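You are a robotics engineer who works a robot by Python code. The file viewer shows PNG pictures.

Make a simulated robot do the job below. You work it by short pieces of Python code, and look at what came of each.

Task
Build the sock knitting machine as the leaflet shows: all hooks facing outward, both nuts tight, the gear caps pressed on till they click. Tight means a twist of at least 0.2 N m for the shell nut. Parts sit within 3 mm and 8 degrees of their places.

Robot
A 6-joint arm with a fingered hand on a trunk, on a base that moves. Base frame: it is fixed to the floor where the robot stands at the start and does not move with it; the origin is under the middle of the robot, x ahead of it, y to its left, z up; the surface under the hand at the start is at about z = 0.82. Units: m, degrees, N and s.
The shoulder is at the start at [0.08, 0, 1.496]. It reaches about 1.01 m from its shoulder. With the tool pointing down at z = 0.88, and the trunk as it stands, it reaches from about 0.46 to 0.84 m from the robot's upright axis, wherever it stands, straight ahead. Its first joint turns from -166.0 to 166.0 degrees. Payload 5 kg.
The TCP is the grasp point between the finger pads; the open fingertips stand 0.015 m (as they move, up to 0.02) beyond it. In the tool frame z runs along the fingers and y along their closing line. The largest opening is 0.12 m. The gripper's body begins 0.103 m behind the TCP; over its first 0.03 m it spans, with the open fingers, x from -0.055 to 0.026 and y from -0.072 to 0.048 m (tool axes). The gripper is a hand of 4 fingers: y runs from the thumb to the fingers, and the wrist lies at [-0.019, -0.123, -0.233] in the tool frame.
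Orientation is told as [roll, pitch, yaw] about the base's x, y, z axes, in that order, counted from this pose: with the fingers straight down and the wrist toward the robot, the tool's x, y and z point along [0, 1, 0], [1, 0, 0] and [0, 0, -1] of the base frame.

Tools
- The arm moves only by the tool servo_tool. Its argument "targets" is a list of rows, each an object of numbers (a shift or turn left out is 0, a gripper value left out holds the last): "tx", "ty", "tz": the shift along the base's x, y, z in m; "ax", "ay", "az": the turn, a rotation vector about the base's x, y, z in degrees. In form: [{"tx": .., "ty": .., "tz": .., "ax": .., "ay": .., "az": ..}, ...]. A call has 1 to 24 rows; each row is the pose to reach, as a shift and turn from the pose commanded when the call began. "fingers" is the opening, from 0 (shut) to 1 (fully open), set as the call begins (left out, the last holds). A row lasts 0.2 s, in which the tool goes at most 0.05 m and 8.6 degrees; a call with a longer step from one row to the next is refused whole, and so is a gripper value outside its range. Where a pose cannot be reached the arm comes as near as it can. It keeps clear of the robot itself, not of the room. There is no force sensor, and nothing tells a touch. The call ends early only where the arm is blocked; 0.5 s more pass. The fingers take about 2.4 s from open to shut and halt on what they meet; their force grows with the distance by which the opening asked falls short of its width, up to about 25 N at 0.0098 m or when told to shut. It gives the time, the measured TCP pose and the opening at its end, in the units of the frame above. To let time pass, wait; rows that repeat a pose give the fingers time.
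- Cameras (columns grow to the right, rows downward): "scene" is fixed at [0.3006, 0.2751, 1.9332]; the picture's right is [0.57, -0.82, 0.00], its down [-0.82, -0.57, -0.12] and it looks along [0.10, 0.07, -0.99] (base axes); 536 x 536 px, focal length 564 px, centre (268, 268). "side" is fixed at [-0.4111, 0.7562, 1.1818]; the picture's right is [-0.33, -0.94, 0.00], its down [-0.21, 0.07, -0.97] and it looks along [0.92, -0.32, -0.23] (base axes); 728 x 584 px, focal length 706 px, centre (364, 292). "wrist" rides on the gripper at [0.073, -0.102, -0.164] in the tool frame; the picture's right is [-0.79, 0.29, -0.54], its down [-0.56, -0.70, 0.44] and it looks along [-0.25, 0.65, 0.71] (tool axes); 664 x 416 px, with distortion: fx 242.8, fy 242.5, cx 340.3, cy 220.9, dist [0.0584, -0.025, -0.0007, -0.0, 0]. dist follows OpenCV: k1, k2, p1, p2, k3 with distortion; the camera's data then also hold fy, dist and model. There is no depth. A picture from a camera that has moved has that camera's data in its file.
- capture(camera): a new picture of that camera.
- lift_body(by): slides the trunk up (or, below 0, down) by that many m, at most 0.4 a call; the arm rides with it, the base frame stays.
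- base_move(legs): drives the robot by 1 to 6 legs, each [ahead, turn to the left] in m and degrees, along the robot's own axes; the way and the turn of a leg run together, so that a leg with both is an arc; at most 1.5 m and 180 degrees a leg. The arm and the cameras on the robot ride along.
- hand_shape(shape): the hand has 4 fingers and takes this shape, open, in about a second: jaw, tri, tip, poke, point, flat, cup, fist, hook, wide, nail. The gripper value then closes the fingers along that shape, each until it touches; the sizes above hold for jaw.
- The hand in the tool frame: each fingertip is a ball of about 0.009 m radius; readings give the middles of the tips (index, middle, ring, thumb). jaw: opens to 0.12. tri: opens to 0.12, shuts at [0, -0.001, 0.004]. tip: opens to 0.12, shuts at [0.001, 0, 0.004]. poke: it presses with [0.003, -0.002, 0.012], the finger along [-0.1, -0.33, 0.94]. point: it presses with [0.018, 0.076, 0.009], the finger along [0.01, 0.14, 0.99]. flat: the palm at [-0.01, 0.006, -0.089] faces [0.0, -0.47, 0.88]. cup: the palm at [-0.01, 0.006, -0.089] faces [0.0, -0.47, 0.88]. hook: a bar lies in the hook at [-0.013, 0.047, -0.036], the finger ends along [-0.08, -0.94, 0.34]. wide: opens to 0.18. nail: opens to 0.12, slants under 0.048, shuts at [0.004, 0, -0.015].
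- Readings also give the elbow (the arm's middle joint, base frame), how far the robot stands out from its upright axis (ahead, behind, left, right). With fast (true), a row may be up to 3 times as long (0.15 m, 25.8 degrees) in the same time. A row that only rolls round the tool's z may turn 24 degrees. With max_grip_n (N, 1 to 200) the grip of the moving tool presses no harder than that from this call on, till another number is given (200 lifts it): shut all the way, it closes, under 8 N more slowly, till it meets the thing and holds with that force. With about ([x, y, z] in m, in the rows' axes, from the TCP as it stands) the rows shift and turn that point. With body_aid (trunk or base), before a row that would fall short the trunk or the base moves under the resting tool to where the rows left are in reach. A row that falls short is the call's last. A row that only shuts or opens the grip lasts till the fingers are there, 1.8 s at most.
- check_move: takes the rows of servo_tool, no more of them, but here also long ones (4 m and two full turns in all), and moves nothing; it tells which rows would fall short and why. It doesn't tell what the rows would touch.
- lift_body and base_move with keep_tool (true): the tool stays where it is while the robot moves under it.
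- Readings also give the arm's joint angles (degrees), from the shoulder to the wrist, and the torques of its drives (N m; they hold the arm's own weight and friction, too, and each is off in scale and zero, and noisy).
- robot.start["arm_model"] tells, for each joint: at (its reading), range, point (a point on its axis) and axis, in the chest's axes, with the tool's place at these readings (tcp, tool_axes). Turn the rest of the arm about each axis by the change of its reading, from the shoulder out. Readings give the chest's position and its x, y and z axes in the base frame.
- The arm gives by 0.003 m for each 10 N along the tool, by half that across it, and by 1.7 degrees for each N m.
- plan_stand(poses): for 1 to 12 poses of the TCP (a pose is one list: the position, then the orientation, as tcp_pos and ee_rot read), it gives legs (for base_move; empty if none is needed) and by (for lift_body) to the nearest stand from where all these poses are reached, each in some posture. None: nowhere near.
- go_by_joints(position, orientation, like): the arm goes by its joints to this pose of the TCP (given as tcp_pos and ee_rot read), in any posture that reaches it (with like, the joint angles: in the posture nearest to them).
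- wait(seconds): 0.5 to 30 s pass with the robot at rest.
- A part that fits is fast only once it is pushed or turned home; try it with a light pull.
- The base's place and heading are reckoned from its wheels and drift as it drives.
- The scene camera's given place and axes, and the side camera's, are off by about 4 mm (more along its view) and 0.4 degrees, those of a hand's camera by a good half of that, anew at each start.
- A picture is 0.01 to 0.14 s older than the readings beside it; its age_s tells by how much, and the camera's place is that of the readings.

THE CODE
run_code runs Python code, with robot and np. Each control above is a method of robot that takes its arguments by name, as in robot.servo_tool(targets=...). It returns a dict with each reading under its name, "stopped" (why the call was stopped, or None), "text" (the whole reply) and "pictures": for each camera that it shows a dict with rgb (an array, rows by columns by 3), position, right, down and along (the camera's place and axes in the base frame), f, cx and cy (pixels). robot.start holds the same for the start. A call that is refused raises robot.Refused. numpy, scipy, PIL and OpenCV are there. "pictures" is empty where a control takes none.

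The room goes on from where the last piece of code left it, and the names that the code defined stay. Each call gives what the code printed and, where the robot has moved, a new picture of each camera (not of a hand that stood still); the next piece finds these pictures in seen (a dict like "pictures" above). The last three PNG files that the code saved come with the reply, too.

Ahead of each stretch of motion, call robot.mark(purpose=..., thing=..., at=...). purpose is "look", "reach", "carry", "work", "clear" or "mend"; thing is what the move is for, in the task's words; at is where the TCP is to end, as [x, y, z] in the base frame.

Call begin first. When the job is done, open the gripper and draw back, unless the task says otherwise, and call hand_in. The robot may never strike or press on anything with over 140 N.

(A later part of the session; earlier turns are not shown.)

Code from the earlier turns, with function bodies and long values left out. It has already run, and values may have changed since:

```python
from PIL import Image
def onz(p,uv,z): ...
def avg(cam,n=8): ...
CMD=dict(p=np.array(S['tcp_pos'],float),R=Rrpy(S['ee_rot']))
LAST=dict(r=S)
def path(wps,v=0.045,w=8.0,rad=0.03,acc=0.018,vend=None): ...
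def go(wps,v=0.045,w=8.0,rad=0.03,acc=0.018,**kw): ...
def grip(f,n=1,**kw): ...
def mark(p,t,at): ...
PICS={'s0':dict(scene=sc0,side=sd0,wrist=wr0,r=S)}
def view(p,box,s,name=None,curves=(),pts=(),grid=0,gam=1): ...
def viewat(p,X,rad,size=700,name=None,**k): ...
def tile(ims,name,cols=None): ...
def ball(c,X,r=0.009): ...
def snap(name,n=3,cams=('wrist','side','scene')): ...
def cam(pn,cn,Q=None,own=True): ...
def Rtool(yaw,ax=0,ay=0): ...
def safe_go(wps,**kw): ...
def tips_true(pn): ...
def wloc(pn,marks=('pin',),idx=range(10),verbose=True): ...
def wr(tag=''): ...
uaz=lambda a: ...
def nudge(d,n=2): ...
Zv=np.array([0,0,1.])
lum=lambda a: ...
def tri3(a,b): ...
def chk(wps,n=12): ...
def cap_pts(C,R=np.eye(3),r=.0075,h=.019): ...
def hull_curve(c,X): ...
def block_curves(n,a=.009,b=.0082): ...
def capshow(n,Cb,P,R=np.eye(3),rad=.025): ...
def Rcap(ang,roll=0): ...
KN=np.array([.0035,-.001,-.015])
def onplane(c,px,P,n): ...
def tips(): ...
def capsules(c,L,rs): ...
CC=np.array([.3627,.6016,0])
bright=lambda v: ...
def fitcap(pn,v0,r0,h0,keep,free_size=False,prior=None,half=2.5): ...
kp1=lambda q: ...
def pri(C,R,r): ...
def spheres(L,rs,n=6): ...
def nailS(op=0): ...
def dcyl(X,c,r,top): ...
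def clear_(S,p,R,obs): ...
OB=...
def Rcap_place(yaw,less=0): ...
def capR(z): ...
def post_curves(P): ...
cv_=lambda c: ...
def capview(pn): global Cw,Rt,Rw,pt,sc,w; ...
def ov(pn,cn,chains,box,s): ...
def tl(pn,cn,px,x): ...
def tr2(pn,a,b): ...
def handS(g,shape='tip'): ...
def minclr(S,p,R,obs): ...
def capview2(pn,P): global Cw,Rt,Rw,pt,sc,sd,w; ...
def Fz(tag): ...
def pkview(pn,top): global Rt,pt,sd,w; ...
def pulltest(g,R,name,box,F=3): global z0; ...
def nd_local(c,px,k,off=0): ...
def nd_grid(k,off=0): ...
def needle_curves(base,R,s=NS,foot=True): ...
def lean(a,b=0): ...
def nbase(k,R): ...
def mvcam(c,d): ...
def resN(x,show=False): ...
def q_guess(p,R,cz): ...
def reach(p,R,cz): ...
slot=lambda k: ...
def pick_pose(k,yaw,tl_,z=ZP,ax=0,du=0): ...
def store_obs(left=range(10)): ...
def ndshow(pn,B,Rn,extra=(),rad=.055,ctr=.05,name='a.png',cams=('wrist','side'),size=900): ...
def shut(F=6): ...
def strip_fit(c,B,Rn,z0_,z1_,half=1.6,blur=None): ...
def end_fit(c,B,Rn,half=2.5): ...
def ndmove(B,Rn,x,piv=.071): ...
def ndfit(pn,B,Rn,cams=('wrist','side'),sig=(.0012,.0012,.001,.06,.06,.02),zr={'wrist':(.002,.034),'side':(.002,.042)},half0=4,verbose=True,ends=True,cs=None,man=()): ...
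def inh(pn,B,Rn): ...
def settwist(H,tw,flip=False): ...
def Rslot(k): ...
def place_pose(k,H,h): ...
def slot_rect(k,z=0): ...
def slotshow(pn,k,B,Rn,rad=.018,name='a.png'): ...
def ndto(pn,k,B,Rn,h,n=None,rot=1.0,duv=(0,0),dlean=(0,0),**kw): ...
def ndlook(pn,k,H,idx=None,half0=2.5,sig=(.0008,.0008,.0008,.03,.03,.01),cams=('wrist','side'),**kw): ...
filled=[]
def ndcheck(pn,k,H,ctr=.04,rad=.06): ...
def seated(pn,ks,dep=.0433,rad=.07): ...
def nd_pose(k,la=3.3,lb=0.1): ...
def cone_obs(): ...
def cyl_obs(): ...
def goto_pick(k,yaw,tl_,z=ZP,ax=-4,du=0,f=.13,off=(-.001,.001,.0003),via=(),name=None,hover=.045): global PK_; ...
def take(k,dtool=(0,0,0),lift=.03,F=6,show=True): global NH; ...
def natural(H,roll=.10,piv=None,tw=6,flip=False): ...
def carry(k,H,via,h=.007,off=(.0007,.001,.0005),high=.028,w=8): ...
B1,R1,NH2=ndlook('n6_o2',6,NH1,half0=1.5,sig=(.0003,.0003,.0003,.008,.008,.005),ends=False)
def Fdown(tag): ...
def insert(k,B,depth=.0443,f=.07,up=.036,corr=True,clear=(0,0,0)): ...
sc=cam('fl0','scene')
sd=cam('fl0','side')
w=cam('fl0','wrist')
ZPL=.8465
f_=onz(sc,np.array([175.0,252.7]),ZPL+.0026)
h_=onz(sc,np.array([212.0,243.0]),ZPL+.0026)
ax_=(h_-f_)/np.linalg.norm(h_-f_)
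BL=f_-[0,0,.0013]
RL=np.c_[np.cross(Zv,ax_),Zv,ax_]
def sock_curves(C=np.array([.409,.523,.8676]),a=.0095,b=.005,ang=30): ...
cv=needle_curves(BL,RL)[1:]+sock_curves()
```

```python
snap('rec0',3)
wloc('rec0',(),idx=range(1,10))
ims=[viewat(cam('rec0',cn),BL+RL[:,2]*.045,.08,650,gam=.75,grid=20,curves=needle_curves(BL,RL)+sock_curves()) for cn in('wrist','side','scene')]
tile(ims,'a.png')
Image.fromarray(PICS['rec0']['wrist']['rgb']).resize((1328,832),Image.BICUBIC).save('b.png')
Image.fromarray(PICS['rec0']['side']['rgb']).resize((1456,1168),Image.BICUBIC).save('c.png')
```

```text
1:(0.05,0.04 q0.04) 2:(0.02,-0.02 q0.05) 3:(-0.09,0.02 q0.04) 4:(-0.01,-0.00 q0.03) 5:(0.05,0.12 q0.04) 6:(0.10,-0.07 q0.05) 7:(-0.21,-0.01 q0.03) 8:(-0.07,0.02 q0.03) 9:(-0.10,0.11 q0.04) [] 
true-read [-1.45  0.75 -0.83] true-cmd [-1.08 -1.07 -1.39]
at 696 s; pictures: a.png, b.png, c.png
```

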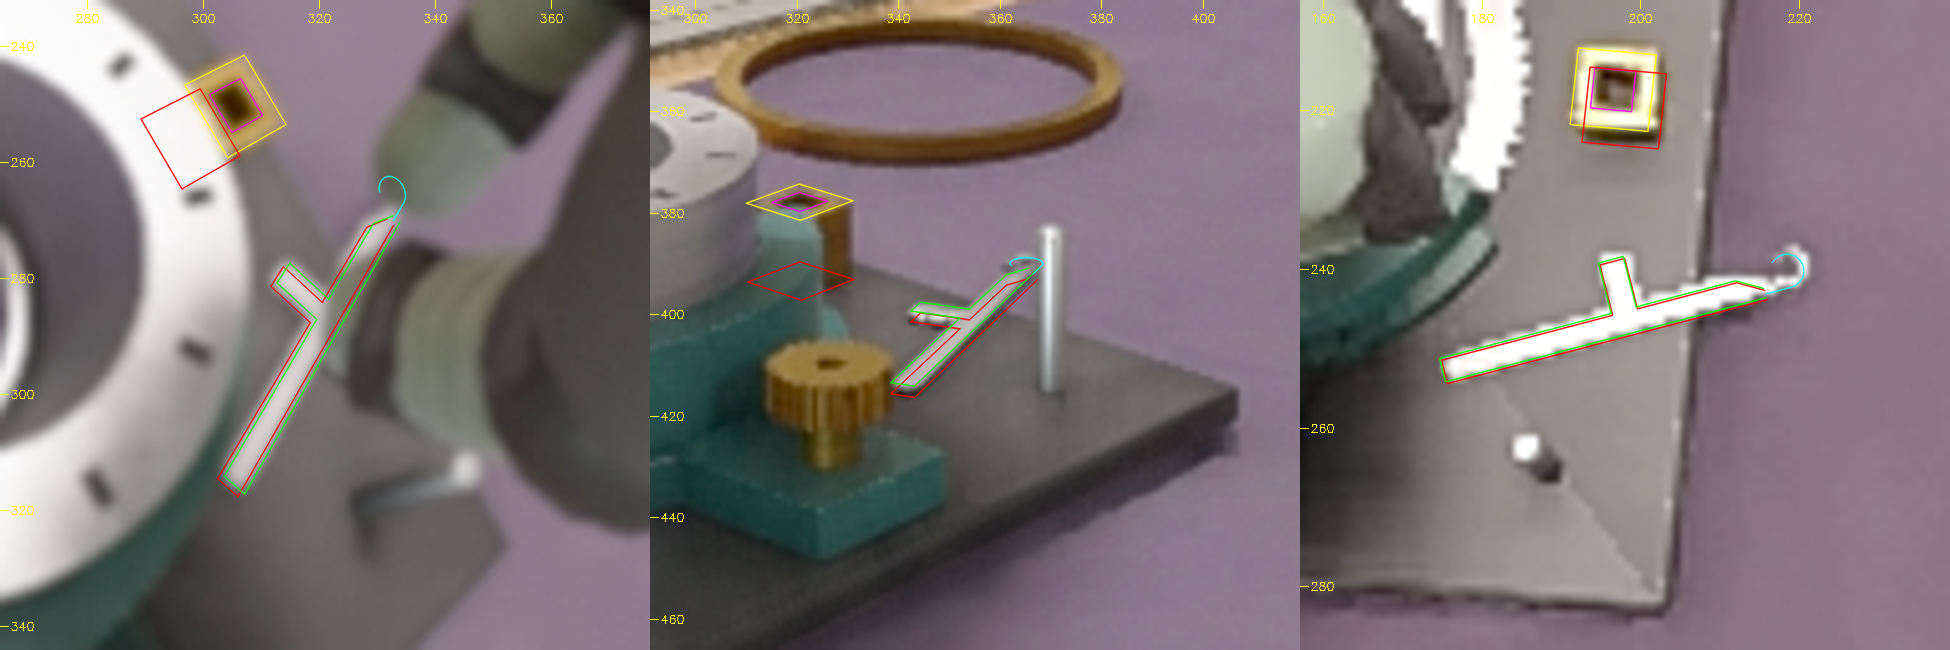

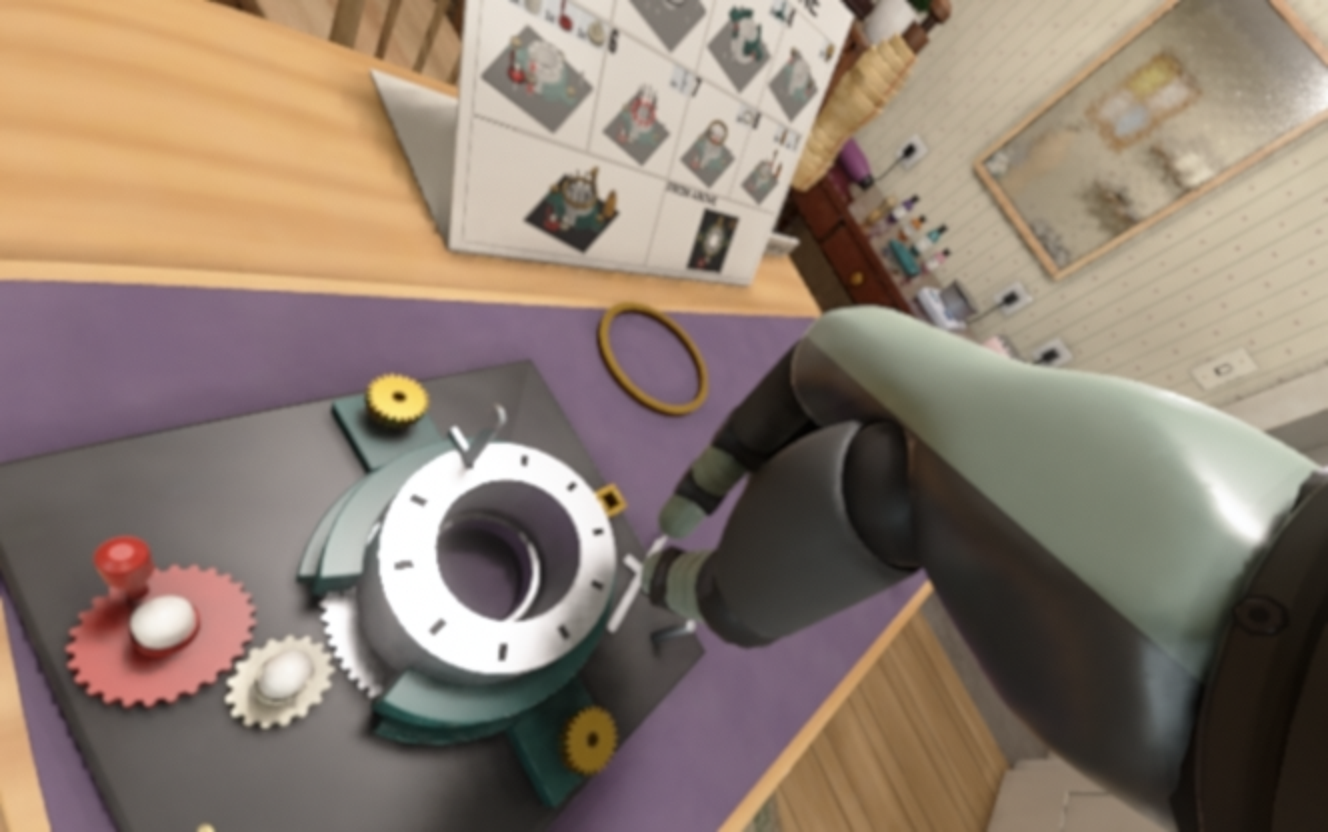

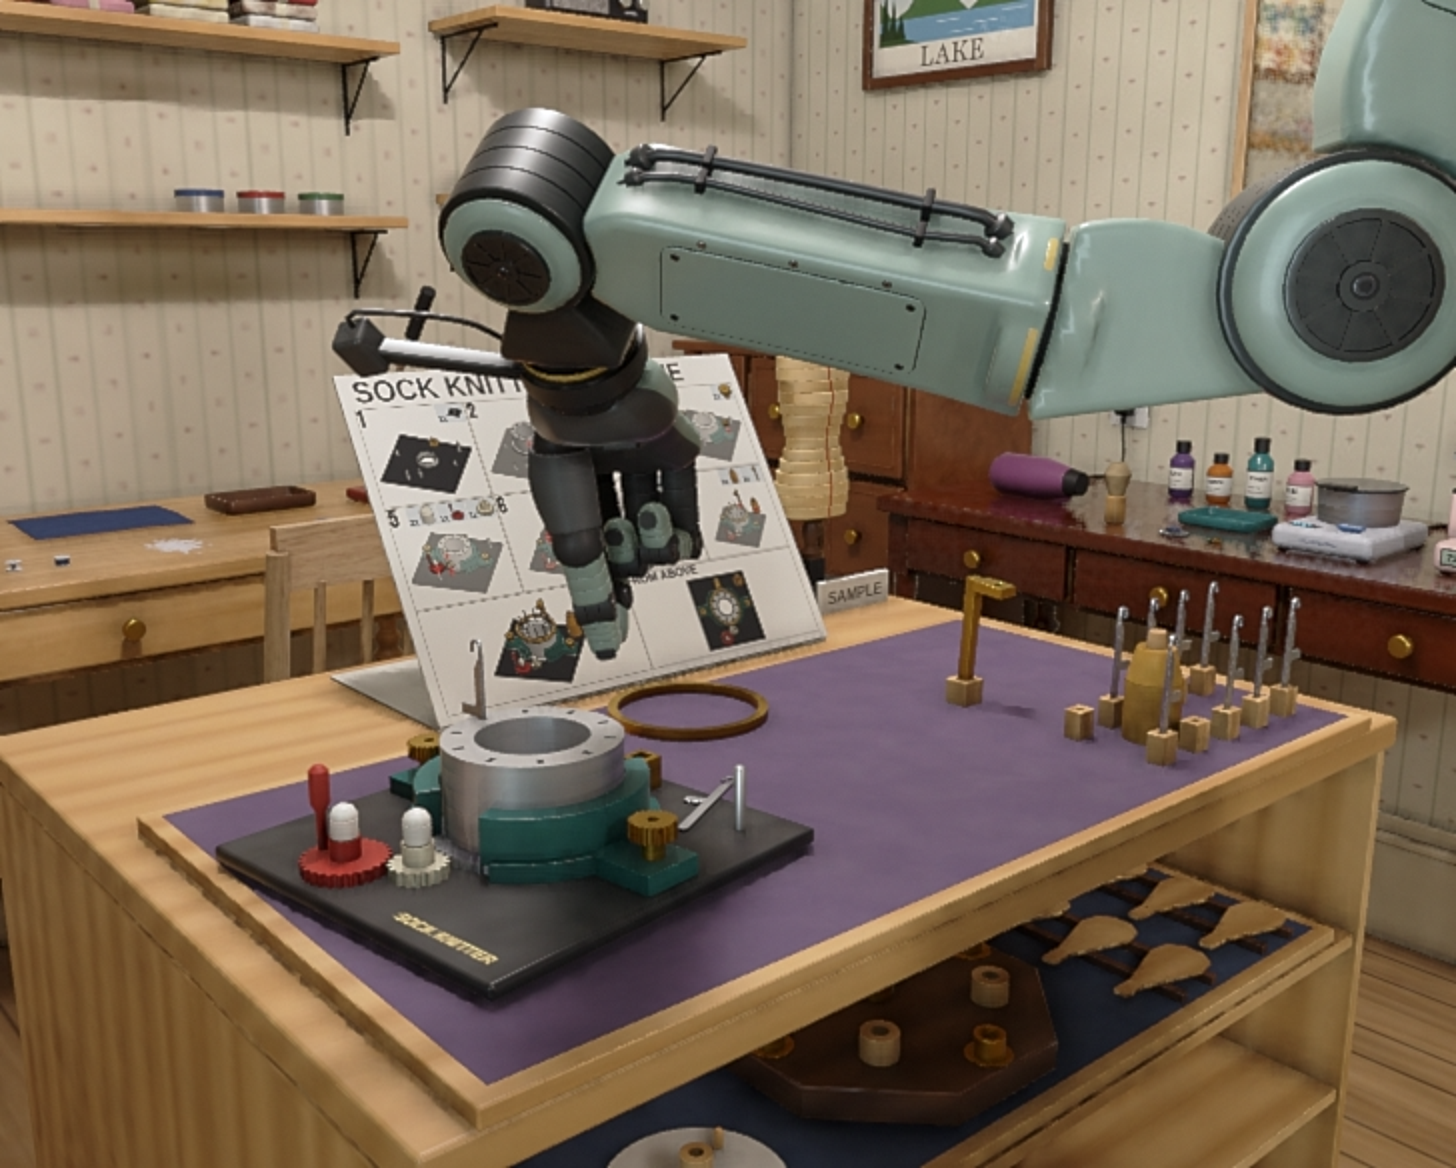

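```python
print(OB.keys())
SOCK=np.array([.409,.523,.8676])
def mach_obs():
    o=dict(cyl_obs());o.update(shell=(CC,.0696,.880),pin=((.325,.4852),.003,.885),sock=(SOCK[:2],.0125,.8676),nutN=((.2775,.5527),.013,.879),nutF=((.4483,.652),.013,.879),capC=((.3409,.7125),.012,.885),capI=((.3206,.6752),.012,.885));return o
P=BL+RL[:,2]*.059+RL[:,0]*.0003
for yaw in(44,50):
  for ax in(0,-3):
    R=Rtool(yaw,ax,0);p=np.r_[P[:2],.8465+.0105]-R@KN
    print(yaw,ax,np.round(p,4),np.round(reach(p,R,1.558)[::2],3),np.round(reach(p,R,1.558)[1]),clear_(handS(19+16,'nail'),p,R,mach_obs()))
R=Rtool(50,0,0);p=np.r_[P[:2],.8465+.0105]-R@KN;HL=((BL-p)@R,R.T@RL);print(np.round(HL[0]*1e3,1),np.round(HL[1],2))
for yaw in(60,75,90,100,110,120,135,150):
  o=[]
  for ay in(-70,-75,-80,-85,-90):
    R=Rtool(yaw,0,ay);p=SOCK+[0,0,-.008]-R@HL[0];m,q,d=reach(p,R,1.558);S=handS(22,'nail');X=p+S[:,:3]@R.T
    o.append((ay,round(m),round(d,3),minclr(S,p,R,mach_obs()),round((X[:,2]-S[:,3]).min(),3)))
  print(yaw,o)
```

```text
dict_keys(['cyl', 'shell', 'pC', 'pI', 'handle', 'hubC'])
44 0 [0.3788 0.4808 0.842 ] [59.956  0.598] [-12.  -3.   0.  87.  12. -48. -20.] {'cyl': 31, 'handle': 194, 's0': 91, 'h0': 92, 'shell': 16, 'pin': 24, 'sock': -7, 'nutN': 96, 'nutF': 113, 'capC': 183, 'capI': 158}
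44 -3 [0.3794 0.4813 0.8421] [59.746  0.597] [-11.  -4.   0.  87.  14. -45. -22.] {'cyl': 31, 'handle': 195, 's0': 93, 'h0': 93, 'shell': 17, 'pin': 24, 'sock': -6, 'nutN': 96, 'nutF': 115, 'capC': 183, 'capI': 158}
50 0 [0.379  0.4811 0.842 ] [60.914  0.601] [-10.  -2.   0.  86.  17. -50. -30.] {'cyl': 26, 'handle': 189, 's0': 88, 'h0': 88, 'shell': 11, 'pin': 28, 'sock': -8, 'nutN': 98, 'nutF': 111, 'capC': 178, 'capI': 152}
50 -3 [0.3795 0.4817 0.8421] [60.749  0.601] [ -9.  -3.   0.  86.  20. -47. -33.] {'cyl': 26, 'handle': 190, 's0': 89, 'h0': 89, 'shell': 13, 'pin': 28, 'sock': -6, 'nutN': 98, 'nutF': 113, 'capC': 179, 'capI': 153}
[62.5 -1.3 -5.8] [[ 0.  0. -1.]
 [ 1.  0.  0.]
 [ 0. -1.  0.]]
60 [(-70, 66, np.float64(0.65), ('cyl', 13), np.float64(0.884)), (-75, 65, np.float64(0.664), ('cyl', 10), np.float64(0.87)), (-80, 61, np.float64(0.679), ('cyl', 4), np.float64(0.855)), (-85, 55, np.float64(0.695), ('cyl', -4), np.float64(0.841)), (-90, 47, np.float64(0.712), ('cyl', -13), np.float64(0.826))]
75 [(-70, 61, np.float64(0.629), ('cyl', 10), np.float64(0.884)), (-75, 61, np.float64(0.641), ('cyl', 8), np.float64(0.87)), (-80, 53, np.float64(0.655), ('cyl', 4), np.float64(0.855)), (-85, 45, np.float64(0.67), ('cyl', -4), np.float64(0.841)), (-90, 38, np.float64(0.686), ('cyl', -12), np.float64(0.826))]
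90 [(-70, 38, np.float64(0.619), ('cyl', 8), np.float64(0.884)), (-75, 10, np.float64(0.63), ('cyl', 7), np.float64(0.87)), (-80, 6, np.float64(0.642), ('cyl', 6), np.float64(0.855)), (-85, 3, np.float64(0.656), ('cyl', 1), np.float64(0.841)), (-90, 1, np.float64(0.671), ('cyl', -2), np.float64(0.826))]
100 [(-70, -1, np.float64(0.62), ('cyl', 8), np.float64(0.884)), (-75, 15, np.float64(0.629), ('cyl', 7), np.float64(0.87)), (-80, 24, np.float64(0.641), ('cyl', 6), np.float64(0.855)), (-85, 12, np.float64(0.654), ('cyl', 4), np.float64(0.841)), (-90, 4, np.float64(0.669), ('cyl', -1), np.float64(0.826))]
110 [(-70, -2, np.float64(0.626), ('cyl', 7), np.float64(0.884)), (-75, 1, np.float64(0.635), ('cyl', 7), np.float64(0.87)), (-80, 17, np.float64(0.646), ('cyl', 6), np.float64(0.855)), (-85, 30, np.float64(0.658), ('cyl', 4), np.float64(0.841)), (-90, 33, np.float64(0.673), ('cyl', 1), np.float64(0.826))]
120 [(-70, -4, np.float64(0.638), ('cyl', 7), np.float64(0.884)), (-75, -1, np.float64(0.646), ('cyl', 7), np.float64(0.87)), (-80, 10, np.float64(0.656), ('cyl', 6), np.float64(0.855)), (-85, 21, np.float64(0.668), ('cyl', 4), np.float64(0.841)), (-90, 31, np.float64(0.682), ('cyl', 2), np.float64(0.826))]
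135 [(-70, -8, np.float64(0.663), ('cyl', 7), np.float64(0.884)), (-75, 0, np.float64(0.671), ('cyl', 8), np.float64(0.87)), (-80, 9, np.float64(0.681), ('cyl', 9), np.float64(0.855)), (-85, 17, np.float64(0.693), ('cyl', 10), np.float64(0.841)), (-90, 26, np.float64(0.706), ('pin', 10), np.float64(0.826))]
150 [(-70, -1, np.float64(0.696), ('cyl', 9), np.float64(0.884)), (-75, 6, np.float64(0.704), ('cyl', 11), np.float64(0.87)), (-80, 13, np.float64(0.714), ('cyl', 13), np.float64(0.855)), (-85, 21, np.float64(0.726), ('cyl', 16), np.float64(0.841)), (-90, 26, np.float64(0.739), ('cyl', 19), np.float64(0.826))]
at 696 s; pictures: none, as the robot has not moved
```

```python
def dbox(X,C,a,top,ang=30):
    l=(X[:,:2]-C[:2])@np.array([uaz(ang)[:2],uaz(ang+90)[:2]]).T;d=np.c_[np.abs(l)-a,X[:,2]-top];return np.linalg.norm(np.maximum(d,0),axis=1)+np.minimum(d.max(1),0)
for z in(.064,.068,.070):
 P=BL+RL[:,2]*z+RL[:,0]*.0003
 for yaw in(38,42,46):
  o=[]
  for ax,ay in((0,0),(-4,0),(-8,0),(-4,8),(-4,15)):
    R=Rtool(yaw,ax,ay);p=np.r_[P[:2],.8465+.0105]-R@KN;S=handS(19+14,'nail');X=p+S[:,:3]@R.T
    o.append((ax,ay,round(float((dbox(X,SOCK,.0095,.8676)-S[:,3]).min()*1e3),1)))
  print(z,yaw,o)
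# earlier readings of the nail shape
for k,d in PICS.items():
    r=d['r']
    if r.get('shape')=='nail': print(k,r['grip_width'],np.round(np.array(r['fingertips'])[[0,3]]*1e3,1).tolist(),np.round(r['tcp_pos'],4))
```

```text
0.064 38 [(0, 0, -2.3), (-4, 0, -1.3), (-8, 0, 0.5), (-4, 8, 0.3), (-4, 15, 1.6)]
0.064 42 [(0, 0, -4.6), (-4, 0, -3.1), (-8, 0, -1.0), (-4, 8, -1.8), (-4, 15, -0.6)]
0.064 46 [(0, 0, -6.3), (-4, 0, -4.3), (-8, 0, -1.8), (-4, 8, -3.5), (-4, 15, -2.7)]
0.068 38 [(0, 0, 1.3), (-4, 0, 2.0), (-8, 0, 3.2), (-4, 8, 3.7), (-4, 15, 4.8)]
0.068 42 [(0, 0, -1.2), (-4, 0, -0.3), (-8, 0, 1.3), (-4, 8, 1.3), (-4, 15, 2.7)]
0.068 46 [(0, 0, -3.6), (-4, 0, -2.3), (-8, 0, -0.3), (-4, 8, -0.9), (-4, 15, 0.4)]
0.07 38 [(0, 0, 3.2), (-4, 0, 3.8), (-8, 0, 4.8), (-4, 8, 5.5), (-4, 15, 6.5)]
0.07 42 [(0, 0, 0.7), (-4, 0, 1.4), (-8, 0, 2.7), (-4, 8, 3.1), (-4, 15, 4.3)]
0.07 46 [(0, 0, -1.8), (-4, 0, -0.8), (-8, 0, 0.9), (-4, 8, 0.8), (-4, 15, 2.1)]
cB2_hov 0.114 [[-0.5, 65.9, 4.0], [0.6, -68.0, 2.9]] [0.6298 0.1401 0.9237]
cB2_pre 0.038 [[3.9, 26.9, -15.1], [2.5, -29.4, -15.6]] [0.6318 0.1422 0.8617]
cB2_pre2 0.038 [[3.9, 26.9, -15.1], [2.5, -29.4, -15.6]] [0.6318 0.1422 0.8617]
cB2_g0 0.0249 [[4.1, 21.7, -14.9], [4.2, -22.1, -16.5]] [0.6373 0.1433 0.829 ]
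cB2_g1 0.0249 [[4.1, 21.7, -14.9], [4.2, -22.1, -16.5]] [0.6346 0.1428 0.8263]
cB2_g2 0.0167 [[5.8, 14.9, -14.8], [2.8, -18.3, -16.9]] [0.6335 0.1418 0.8258]
cB2_l0 0.0084 [[4.5, 12.2, -13.4], [3.2, -17.1, -16.9]] [0.6338 0.1427 0.8343]
cB2_l1 0.0084 [[4.5, 12.2, -13.4], [3.2, -17.1, -16.9]] [0.6338 0.1427 0.8343]
cB2_l2 0.0084 [[4.5, 12.2, -13.4], [3.2, -17.1, -16.9]] [0.634  0.1428 0.8343]
cB2_over 0.0081 [[4.8, 10.9, -14.7], [3.2, -17.1, -16.9]] [0.3318 0.6678 0.8931]
cB2_o2 0.0075 [[5.0, 12.1, -14.3], [3.2, -17.1, -16.9]] [0.3312 0.6687 0.8831]
cB2_o3 0.0075 [[5.0, 12.1, -14.3], [3.2, -17.1, -16.9]] [0.3325 0.6683 0.876 ]
cB2_o4 0.008 [[5.1, 10.7, -14.8], [2.9, -17.0, -16.2]] [0.3315 0.6691 0.8749]
cB2_o5 0.0197 [[3.9, 18.8, -13.0], [3.1, -20.4, -16.4]] [0.3314 0.669  0.8737]
cB2_o6 0.0195 [[3.9, 18.8, -13.0], [3.1, -20.4, -16.4]] [0.3305 0.6696 0.9104]
at 696 s; pictures: none, as the robot has not moved
```

```python
P=BL+RL[:,2]*.069+RL[:,0]*.0003;RN=Rtool(40,-4,0);pN=np.r_[P[:2],.8465+.0105]-RN@KN
tg=pN+[0,0,.009];mark('mend','needle',pN)
LAST['r']=robot.hand_shape(shape='nail')
wps=[(tg+[0,0,.075],Rtool(35,-4,0)),(tg+[0,0,.03],RN),(tg,RN,.012)]
pl=path(wps,rad=.025);print(len(pl),[minclr(handS(19+max(15,120-10*i),'nail'),p_,R_,{k:v for k,v in mach_obs().items() if k!='sock'}) for i,(p_,R_) in enumerate(pl)])
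safe_go(wps,rad=.025,fingers=.125,max_grip_n=20);tips()
snap('rec1',4);wloc('rec1',(),idx=range(1,10))
T=tips_true('rec1');print('tips in needle frame',np.round((T[[0,3]]-BL)@RL*1e3,1))
ims=[viewat(cam('rec1',cn),P,.05,900,gam=.75,grid=10,curves=needle_curves(BL,RL)+[ball(cam('rec1',cn),T[0]),ball(cam('rec1',cn),T[3],.01)]+sock_curves()) for cn in('wrist','side')]
tile(ims,'a.png')
```

```text
14 [('cyl', 72), ('cyl', 68), ('cyl', 64), ('cyl', 62), ('cyl', 61), ('cyl', 60), ('cyl', 59), ('pin', 55), ('pin', 54), ('pin', 44), ('pin', 34), ('pin', 32), ('pin', 31), ('pin', 31)]
t 700.0 tcp [0.3855, 0.4743, 0.8502] [0.0, -3.7, 39.8] err mm [-1.6 -0.5 -0.9] deg [-0.19  0.23 -0.2 ] w 0.0154 stop None
   q [-11.0, -5.1, 0.0, 89.0, 10.6, -44.3, -16.3] tq [-0.33, 9.3, 1.31, 11.39, 0.36, 1.29, 0.19] chest [-0.0792, 0.1868, 1.5578]
t 700.0 gap 35.0 w 0.0154 [[4.5, 17.7, -15.6], [2.6, -17.2, -16.4]]
1:(0.01,0.10 q0.03) 2:(-0.00,0.02 q0.03) 3:(-0.04,-0.02 q0.02) 4:(0.05,-0.07 q0.02) 5:(-0.03,0.01 q0.03) 6:(0.01,-0.03 q0.03) 7:(0.10,-0.02 q0.02) 8:(0.01,0.02 q0.02) 9:(-0.27,-0.09 q0.04) [] 
true-read [-0.1  -1.52  0.26] true-cmd [-1.72 -2.04 -0.65]
tips in needle frame [[ 16.2  19.4  71.3]
 [-18.4  17.9  67. ]]
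at 700 s; pictures: scene, wrist, side, a.png
```

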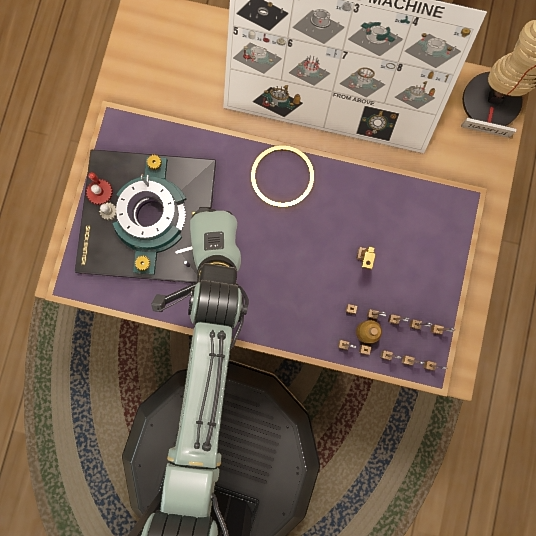

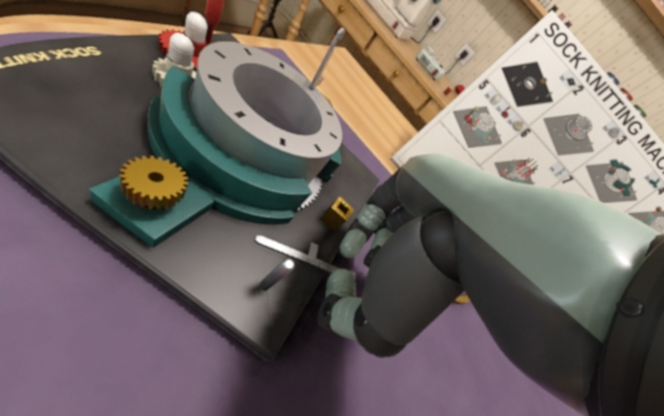

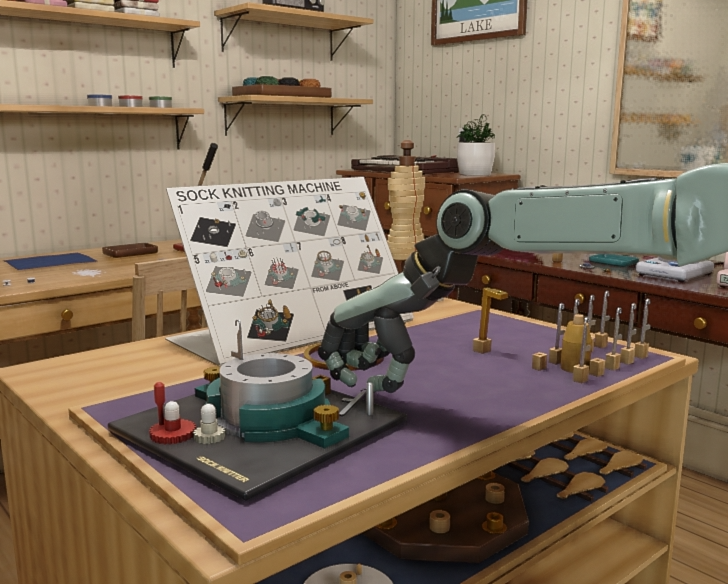

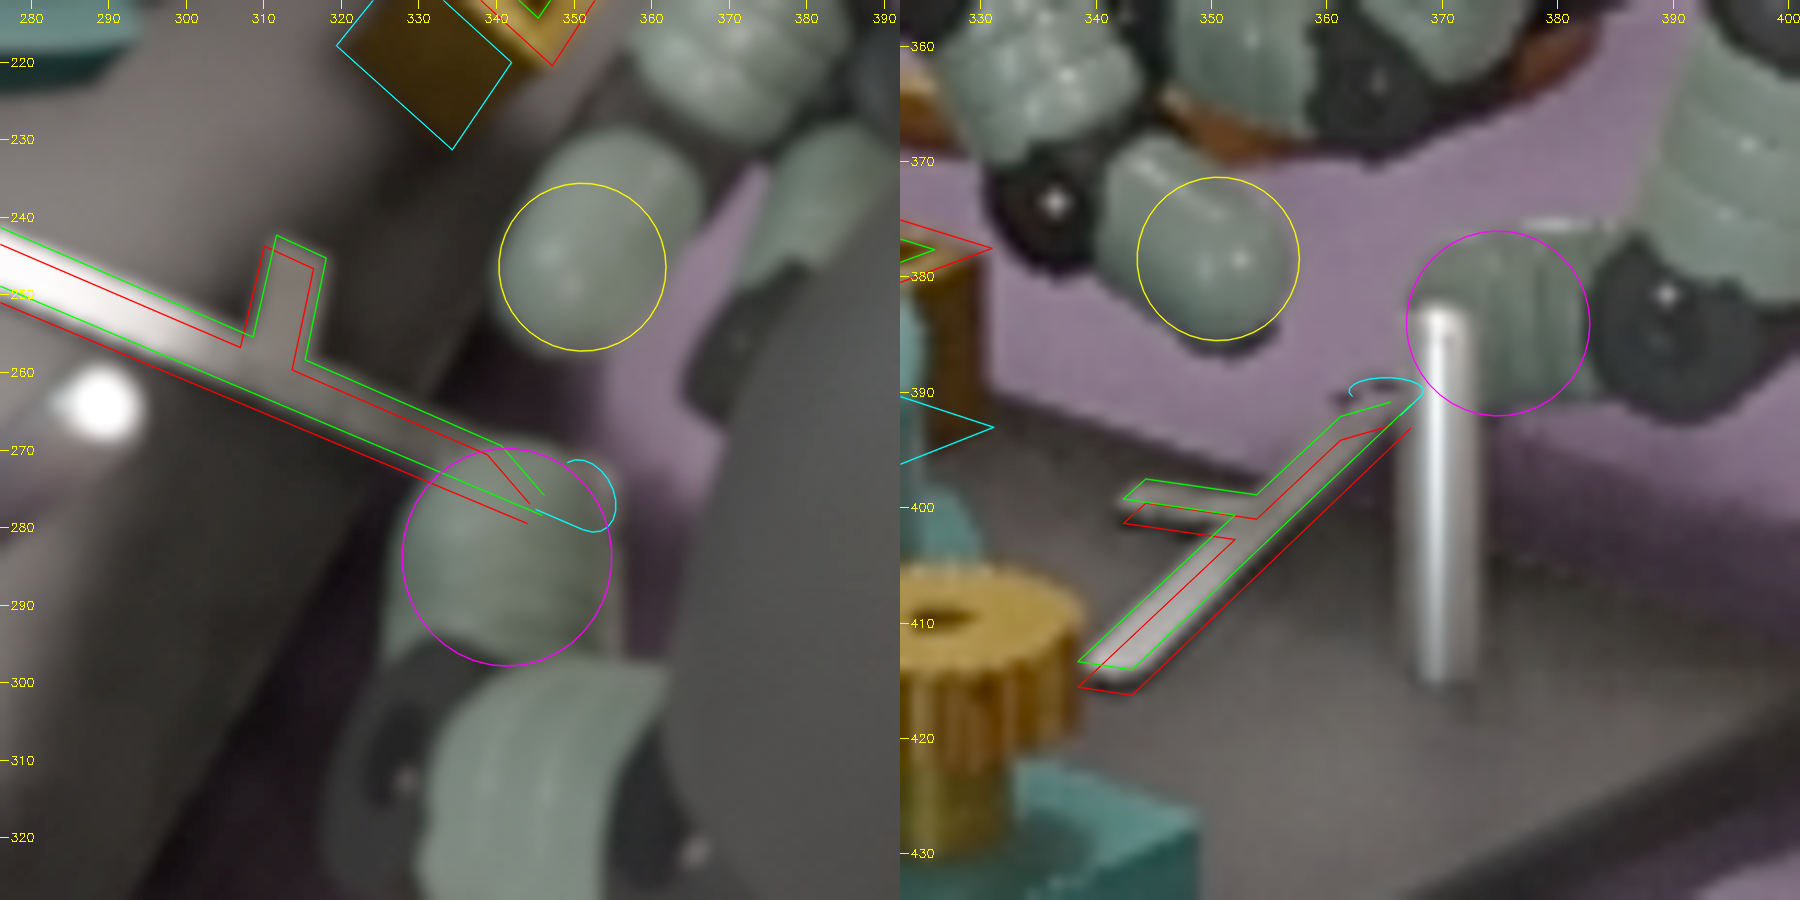

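```python
d=RL[:,0]*1.3-RL[:,2]*1.0
go([(CMD['p']+d*1e-3+[0,0,-.004],None,.005),(CMD['p']+d*1e-3+[0,0,-.0108],None,.005)],rad=.002,quiet=True);print(Fdown('down'))
snap('rec2',2,('wrist','side'));wloc('rec2',(),idx=range(1,10),verbose=False)
T=tips_true('rec2');print('tips in needle frame',np.round((T[[0,3]]-BL)@RL*1e3,1))
ims=[viewat(cam('rec2',cn),P,.05,900,gam=.75,grid=10,curves=needle_curves(BL,RL)+[ball(cam('rec2',cn),T[0]),ball(cam('rec2',cn),T[3],.01)]+sock_curves()) for cn in('wrist','side')]
tile(ims,'a.png')
```

```text
down t 700.9 yaw 40 F [0.4 0.4 0.6] Tz 0.03 w 0.0154 [[4.5, 17.7, -15.6], [2.6, -17.2, -16.4]] err [ 0.1 -0.5  0.5]
0.5767456424120707
tips in needle frame [[ 18.6   9.   70.9]
 [-16.1   7.6  66.6]]
at 701 s; pictures: scene, wrist, side, a.png
```

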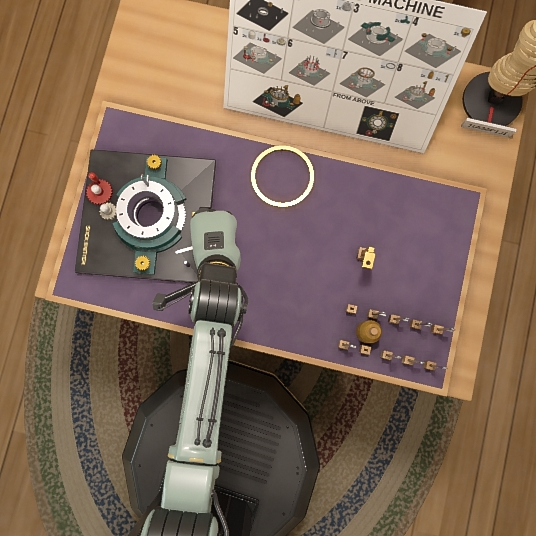

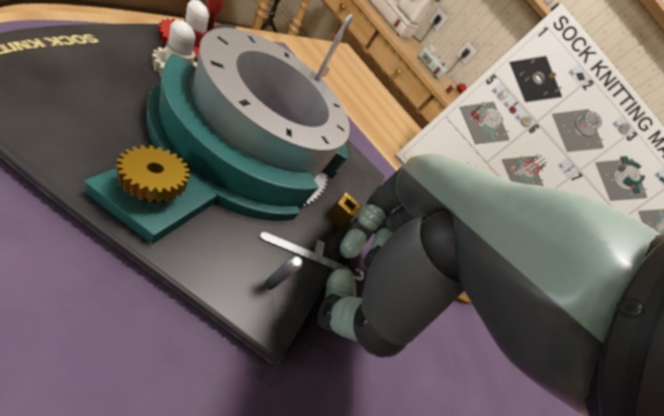

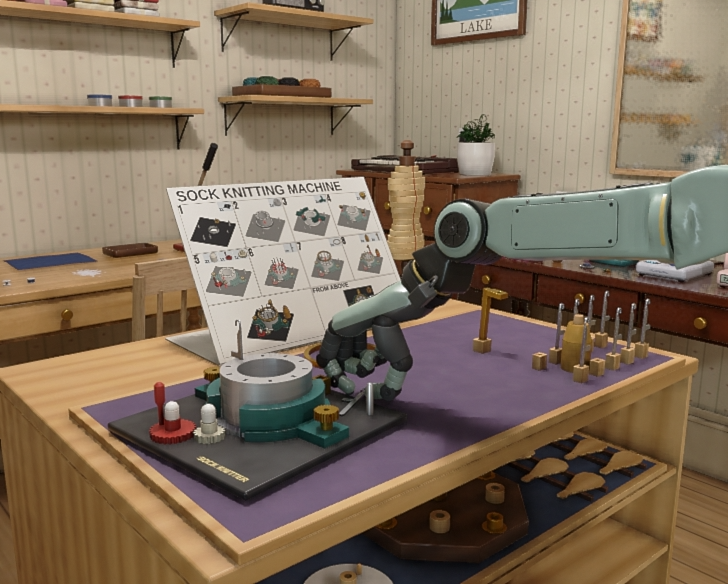

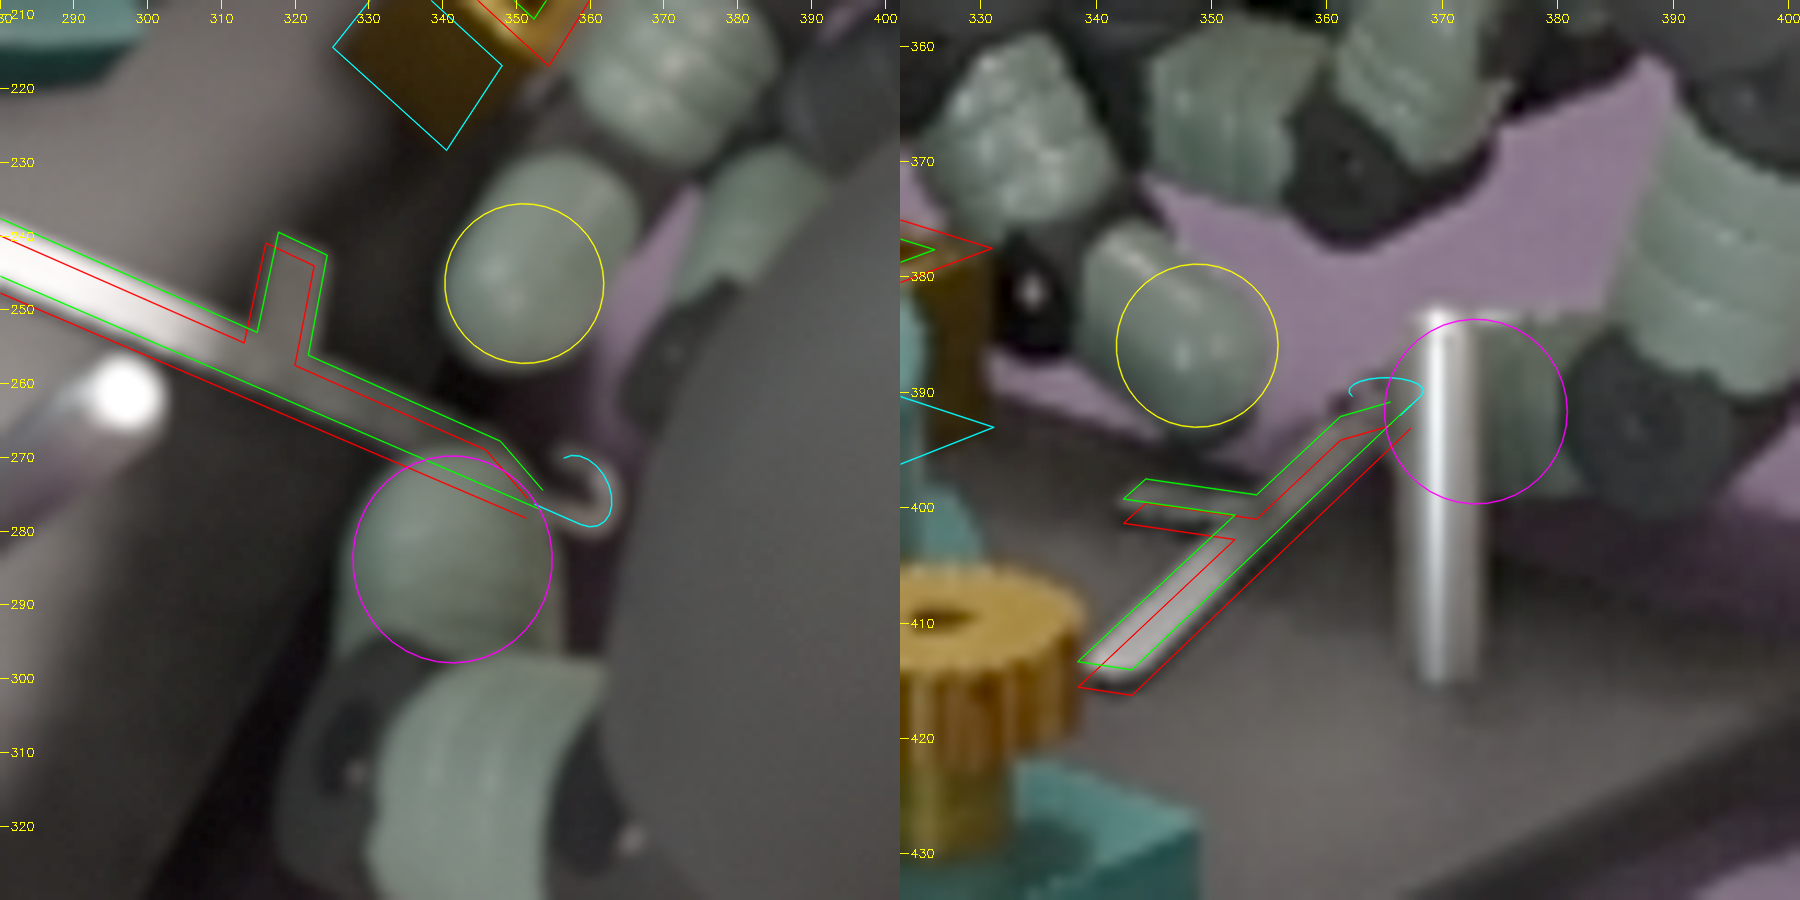

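```python
nudge([-.4*RL[0,0],-.4*RL[1,0],-1.0],1)
grip(0,1,max_grip_n=5,quiet=True);tips();grip(0,1,max_grip_n=5,quiet=True);tips();print(Fdown('shut'))
snap('rec3',2,('wrist','side'));wloc('rec3',(),idx=range(1,10),verbose=False)
T=tips_true('rec3');print('tips in needle frame',np.round((T[[0,3]]-BL)@RL*1e3,1))
ims=[viewat(cam('rec3',cn),BL+RL[:,2]*.05,.06,900,gam=.75,grid=10,curves=needle_curves(BL,RL)+[ball(cam('rec3',cn),T[0]),ball(cam('rec3',cn),T[3],.01)]+sock_curves()) for cn in('wrist','side')]
tile(ims,'a.png')
```

```text
t 702.0 gap 22.3 w 0.0043 [[5.1, 10.1, -15.2], [3.1, -12.1, -16.2]]
t 702.8 gap 20.2 w 0.0004 [[4.3, 7.9, -15.4], [2.9, -12.2, -15.9]]
shut t 702.8 yaw 40 F [0.1 1.1 2.6] Tz -0.10 w 0.0004 [[4.3, 7.9, -15.4], [2.9, -12.2, -15.9]] err [ 0.  -1.4  0.6]
2.5212035921706226
tips in needle frame [[  8.5   7.4  69.1]
 [-11.5   6.6  66.9]]
at 703 s; pictures: scene, wrist, side, a.png
```

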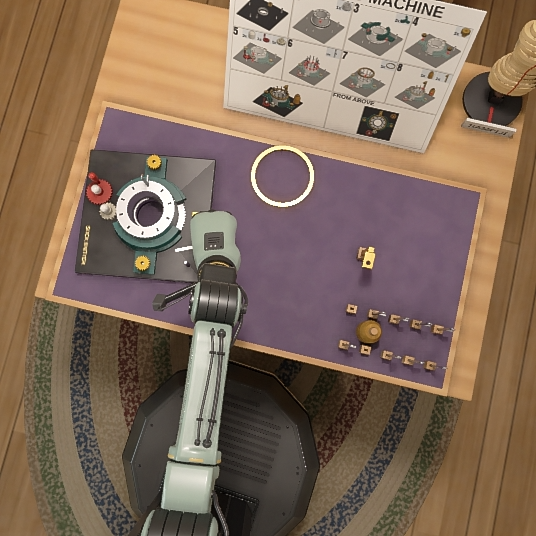

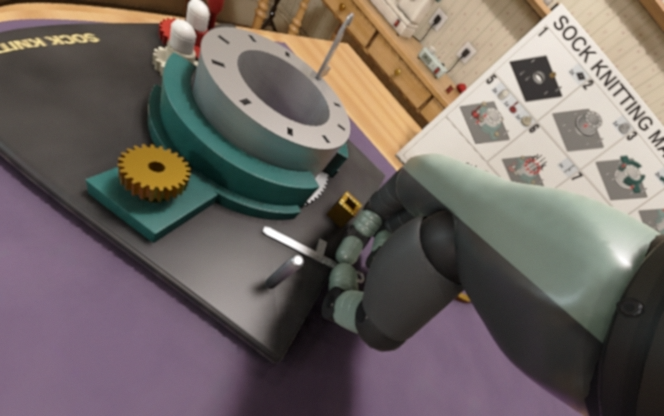

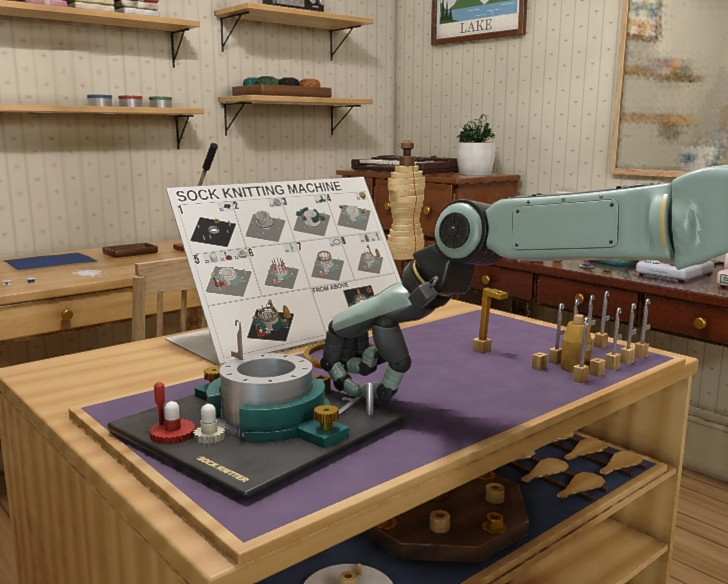

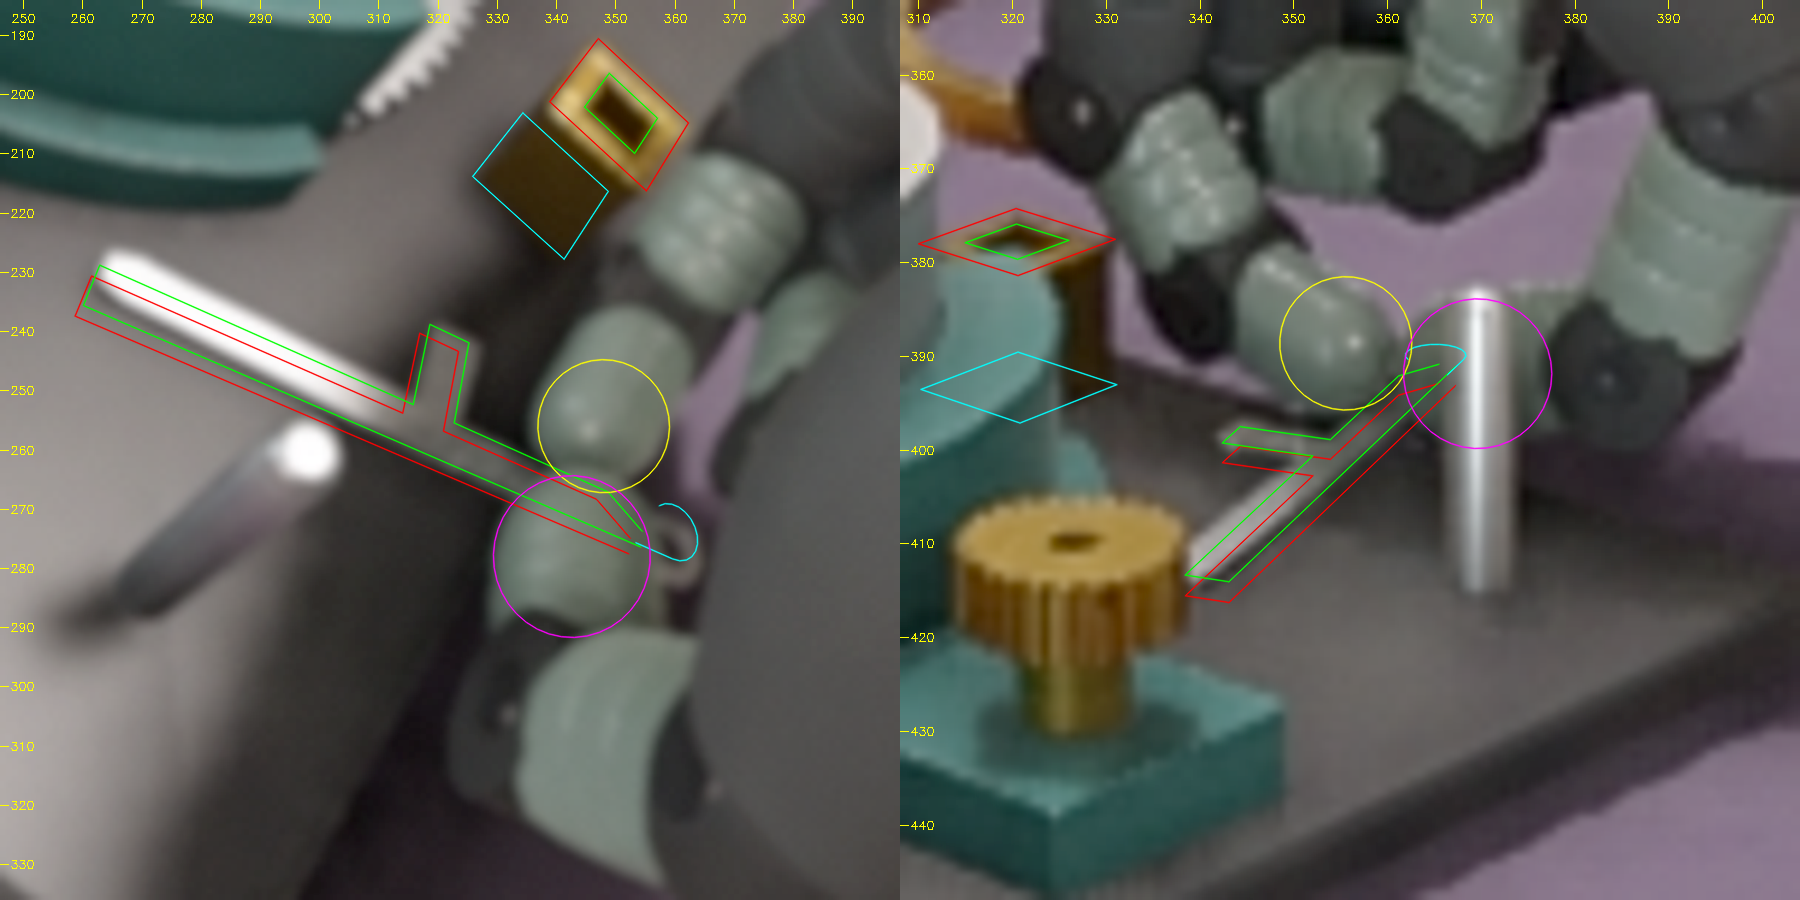

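```python
grip(0,1,max_grip_n=5,quiet=True);tips()
nudge([0,0,8],2);tips()
snap('rec4',3,('wrist','side'));wloc('rec4',(),idx=range(1,10),verbose=False)
T=tips_true('rec4');print('tips in needle frame',np.round((T[[0,3]]-BL)@RL*1e3,1))
ims=[viewat(cam('rec4',cn),BL+RL[:,2]*.05,.06,900,gam=.75,grid=10,curves=needle_curves(BL,RL)+[ball(cam('rec4',cn),T[0]),ball(cam('rec4',cn),T[3],.01)]+sock_curves()) for cn in('wrist','side')]
tile(ims,'a.png')
```

```text
t 703.4 gap 20.2 w 0.0004 [[4.3, 7.9, -15.4], [2.9, -12.2, -15.9]]
t 704.2 gap 20.2 w 0.0004 [[4.3, 7.9, -15.4], [2.9, -12.2, -15.9]]
tips in needle frame [[  8.3  14.8  68.9]
 [-11.8  14.   66.7]]
at 704 s; pictures: scene, wrist, side, a.png
```

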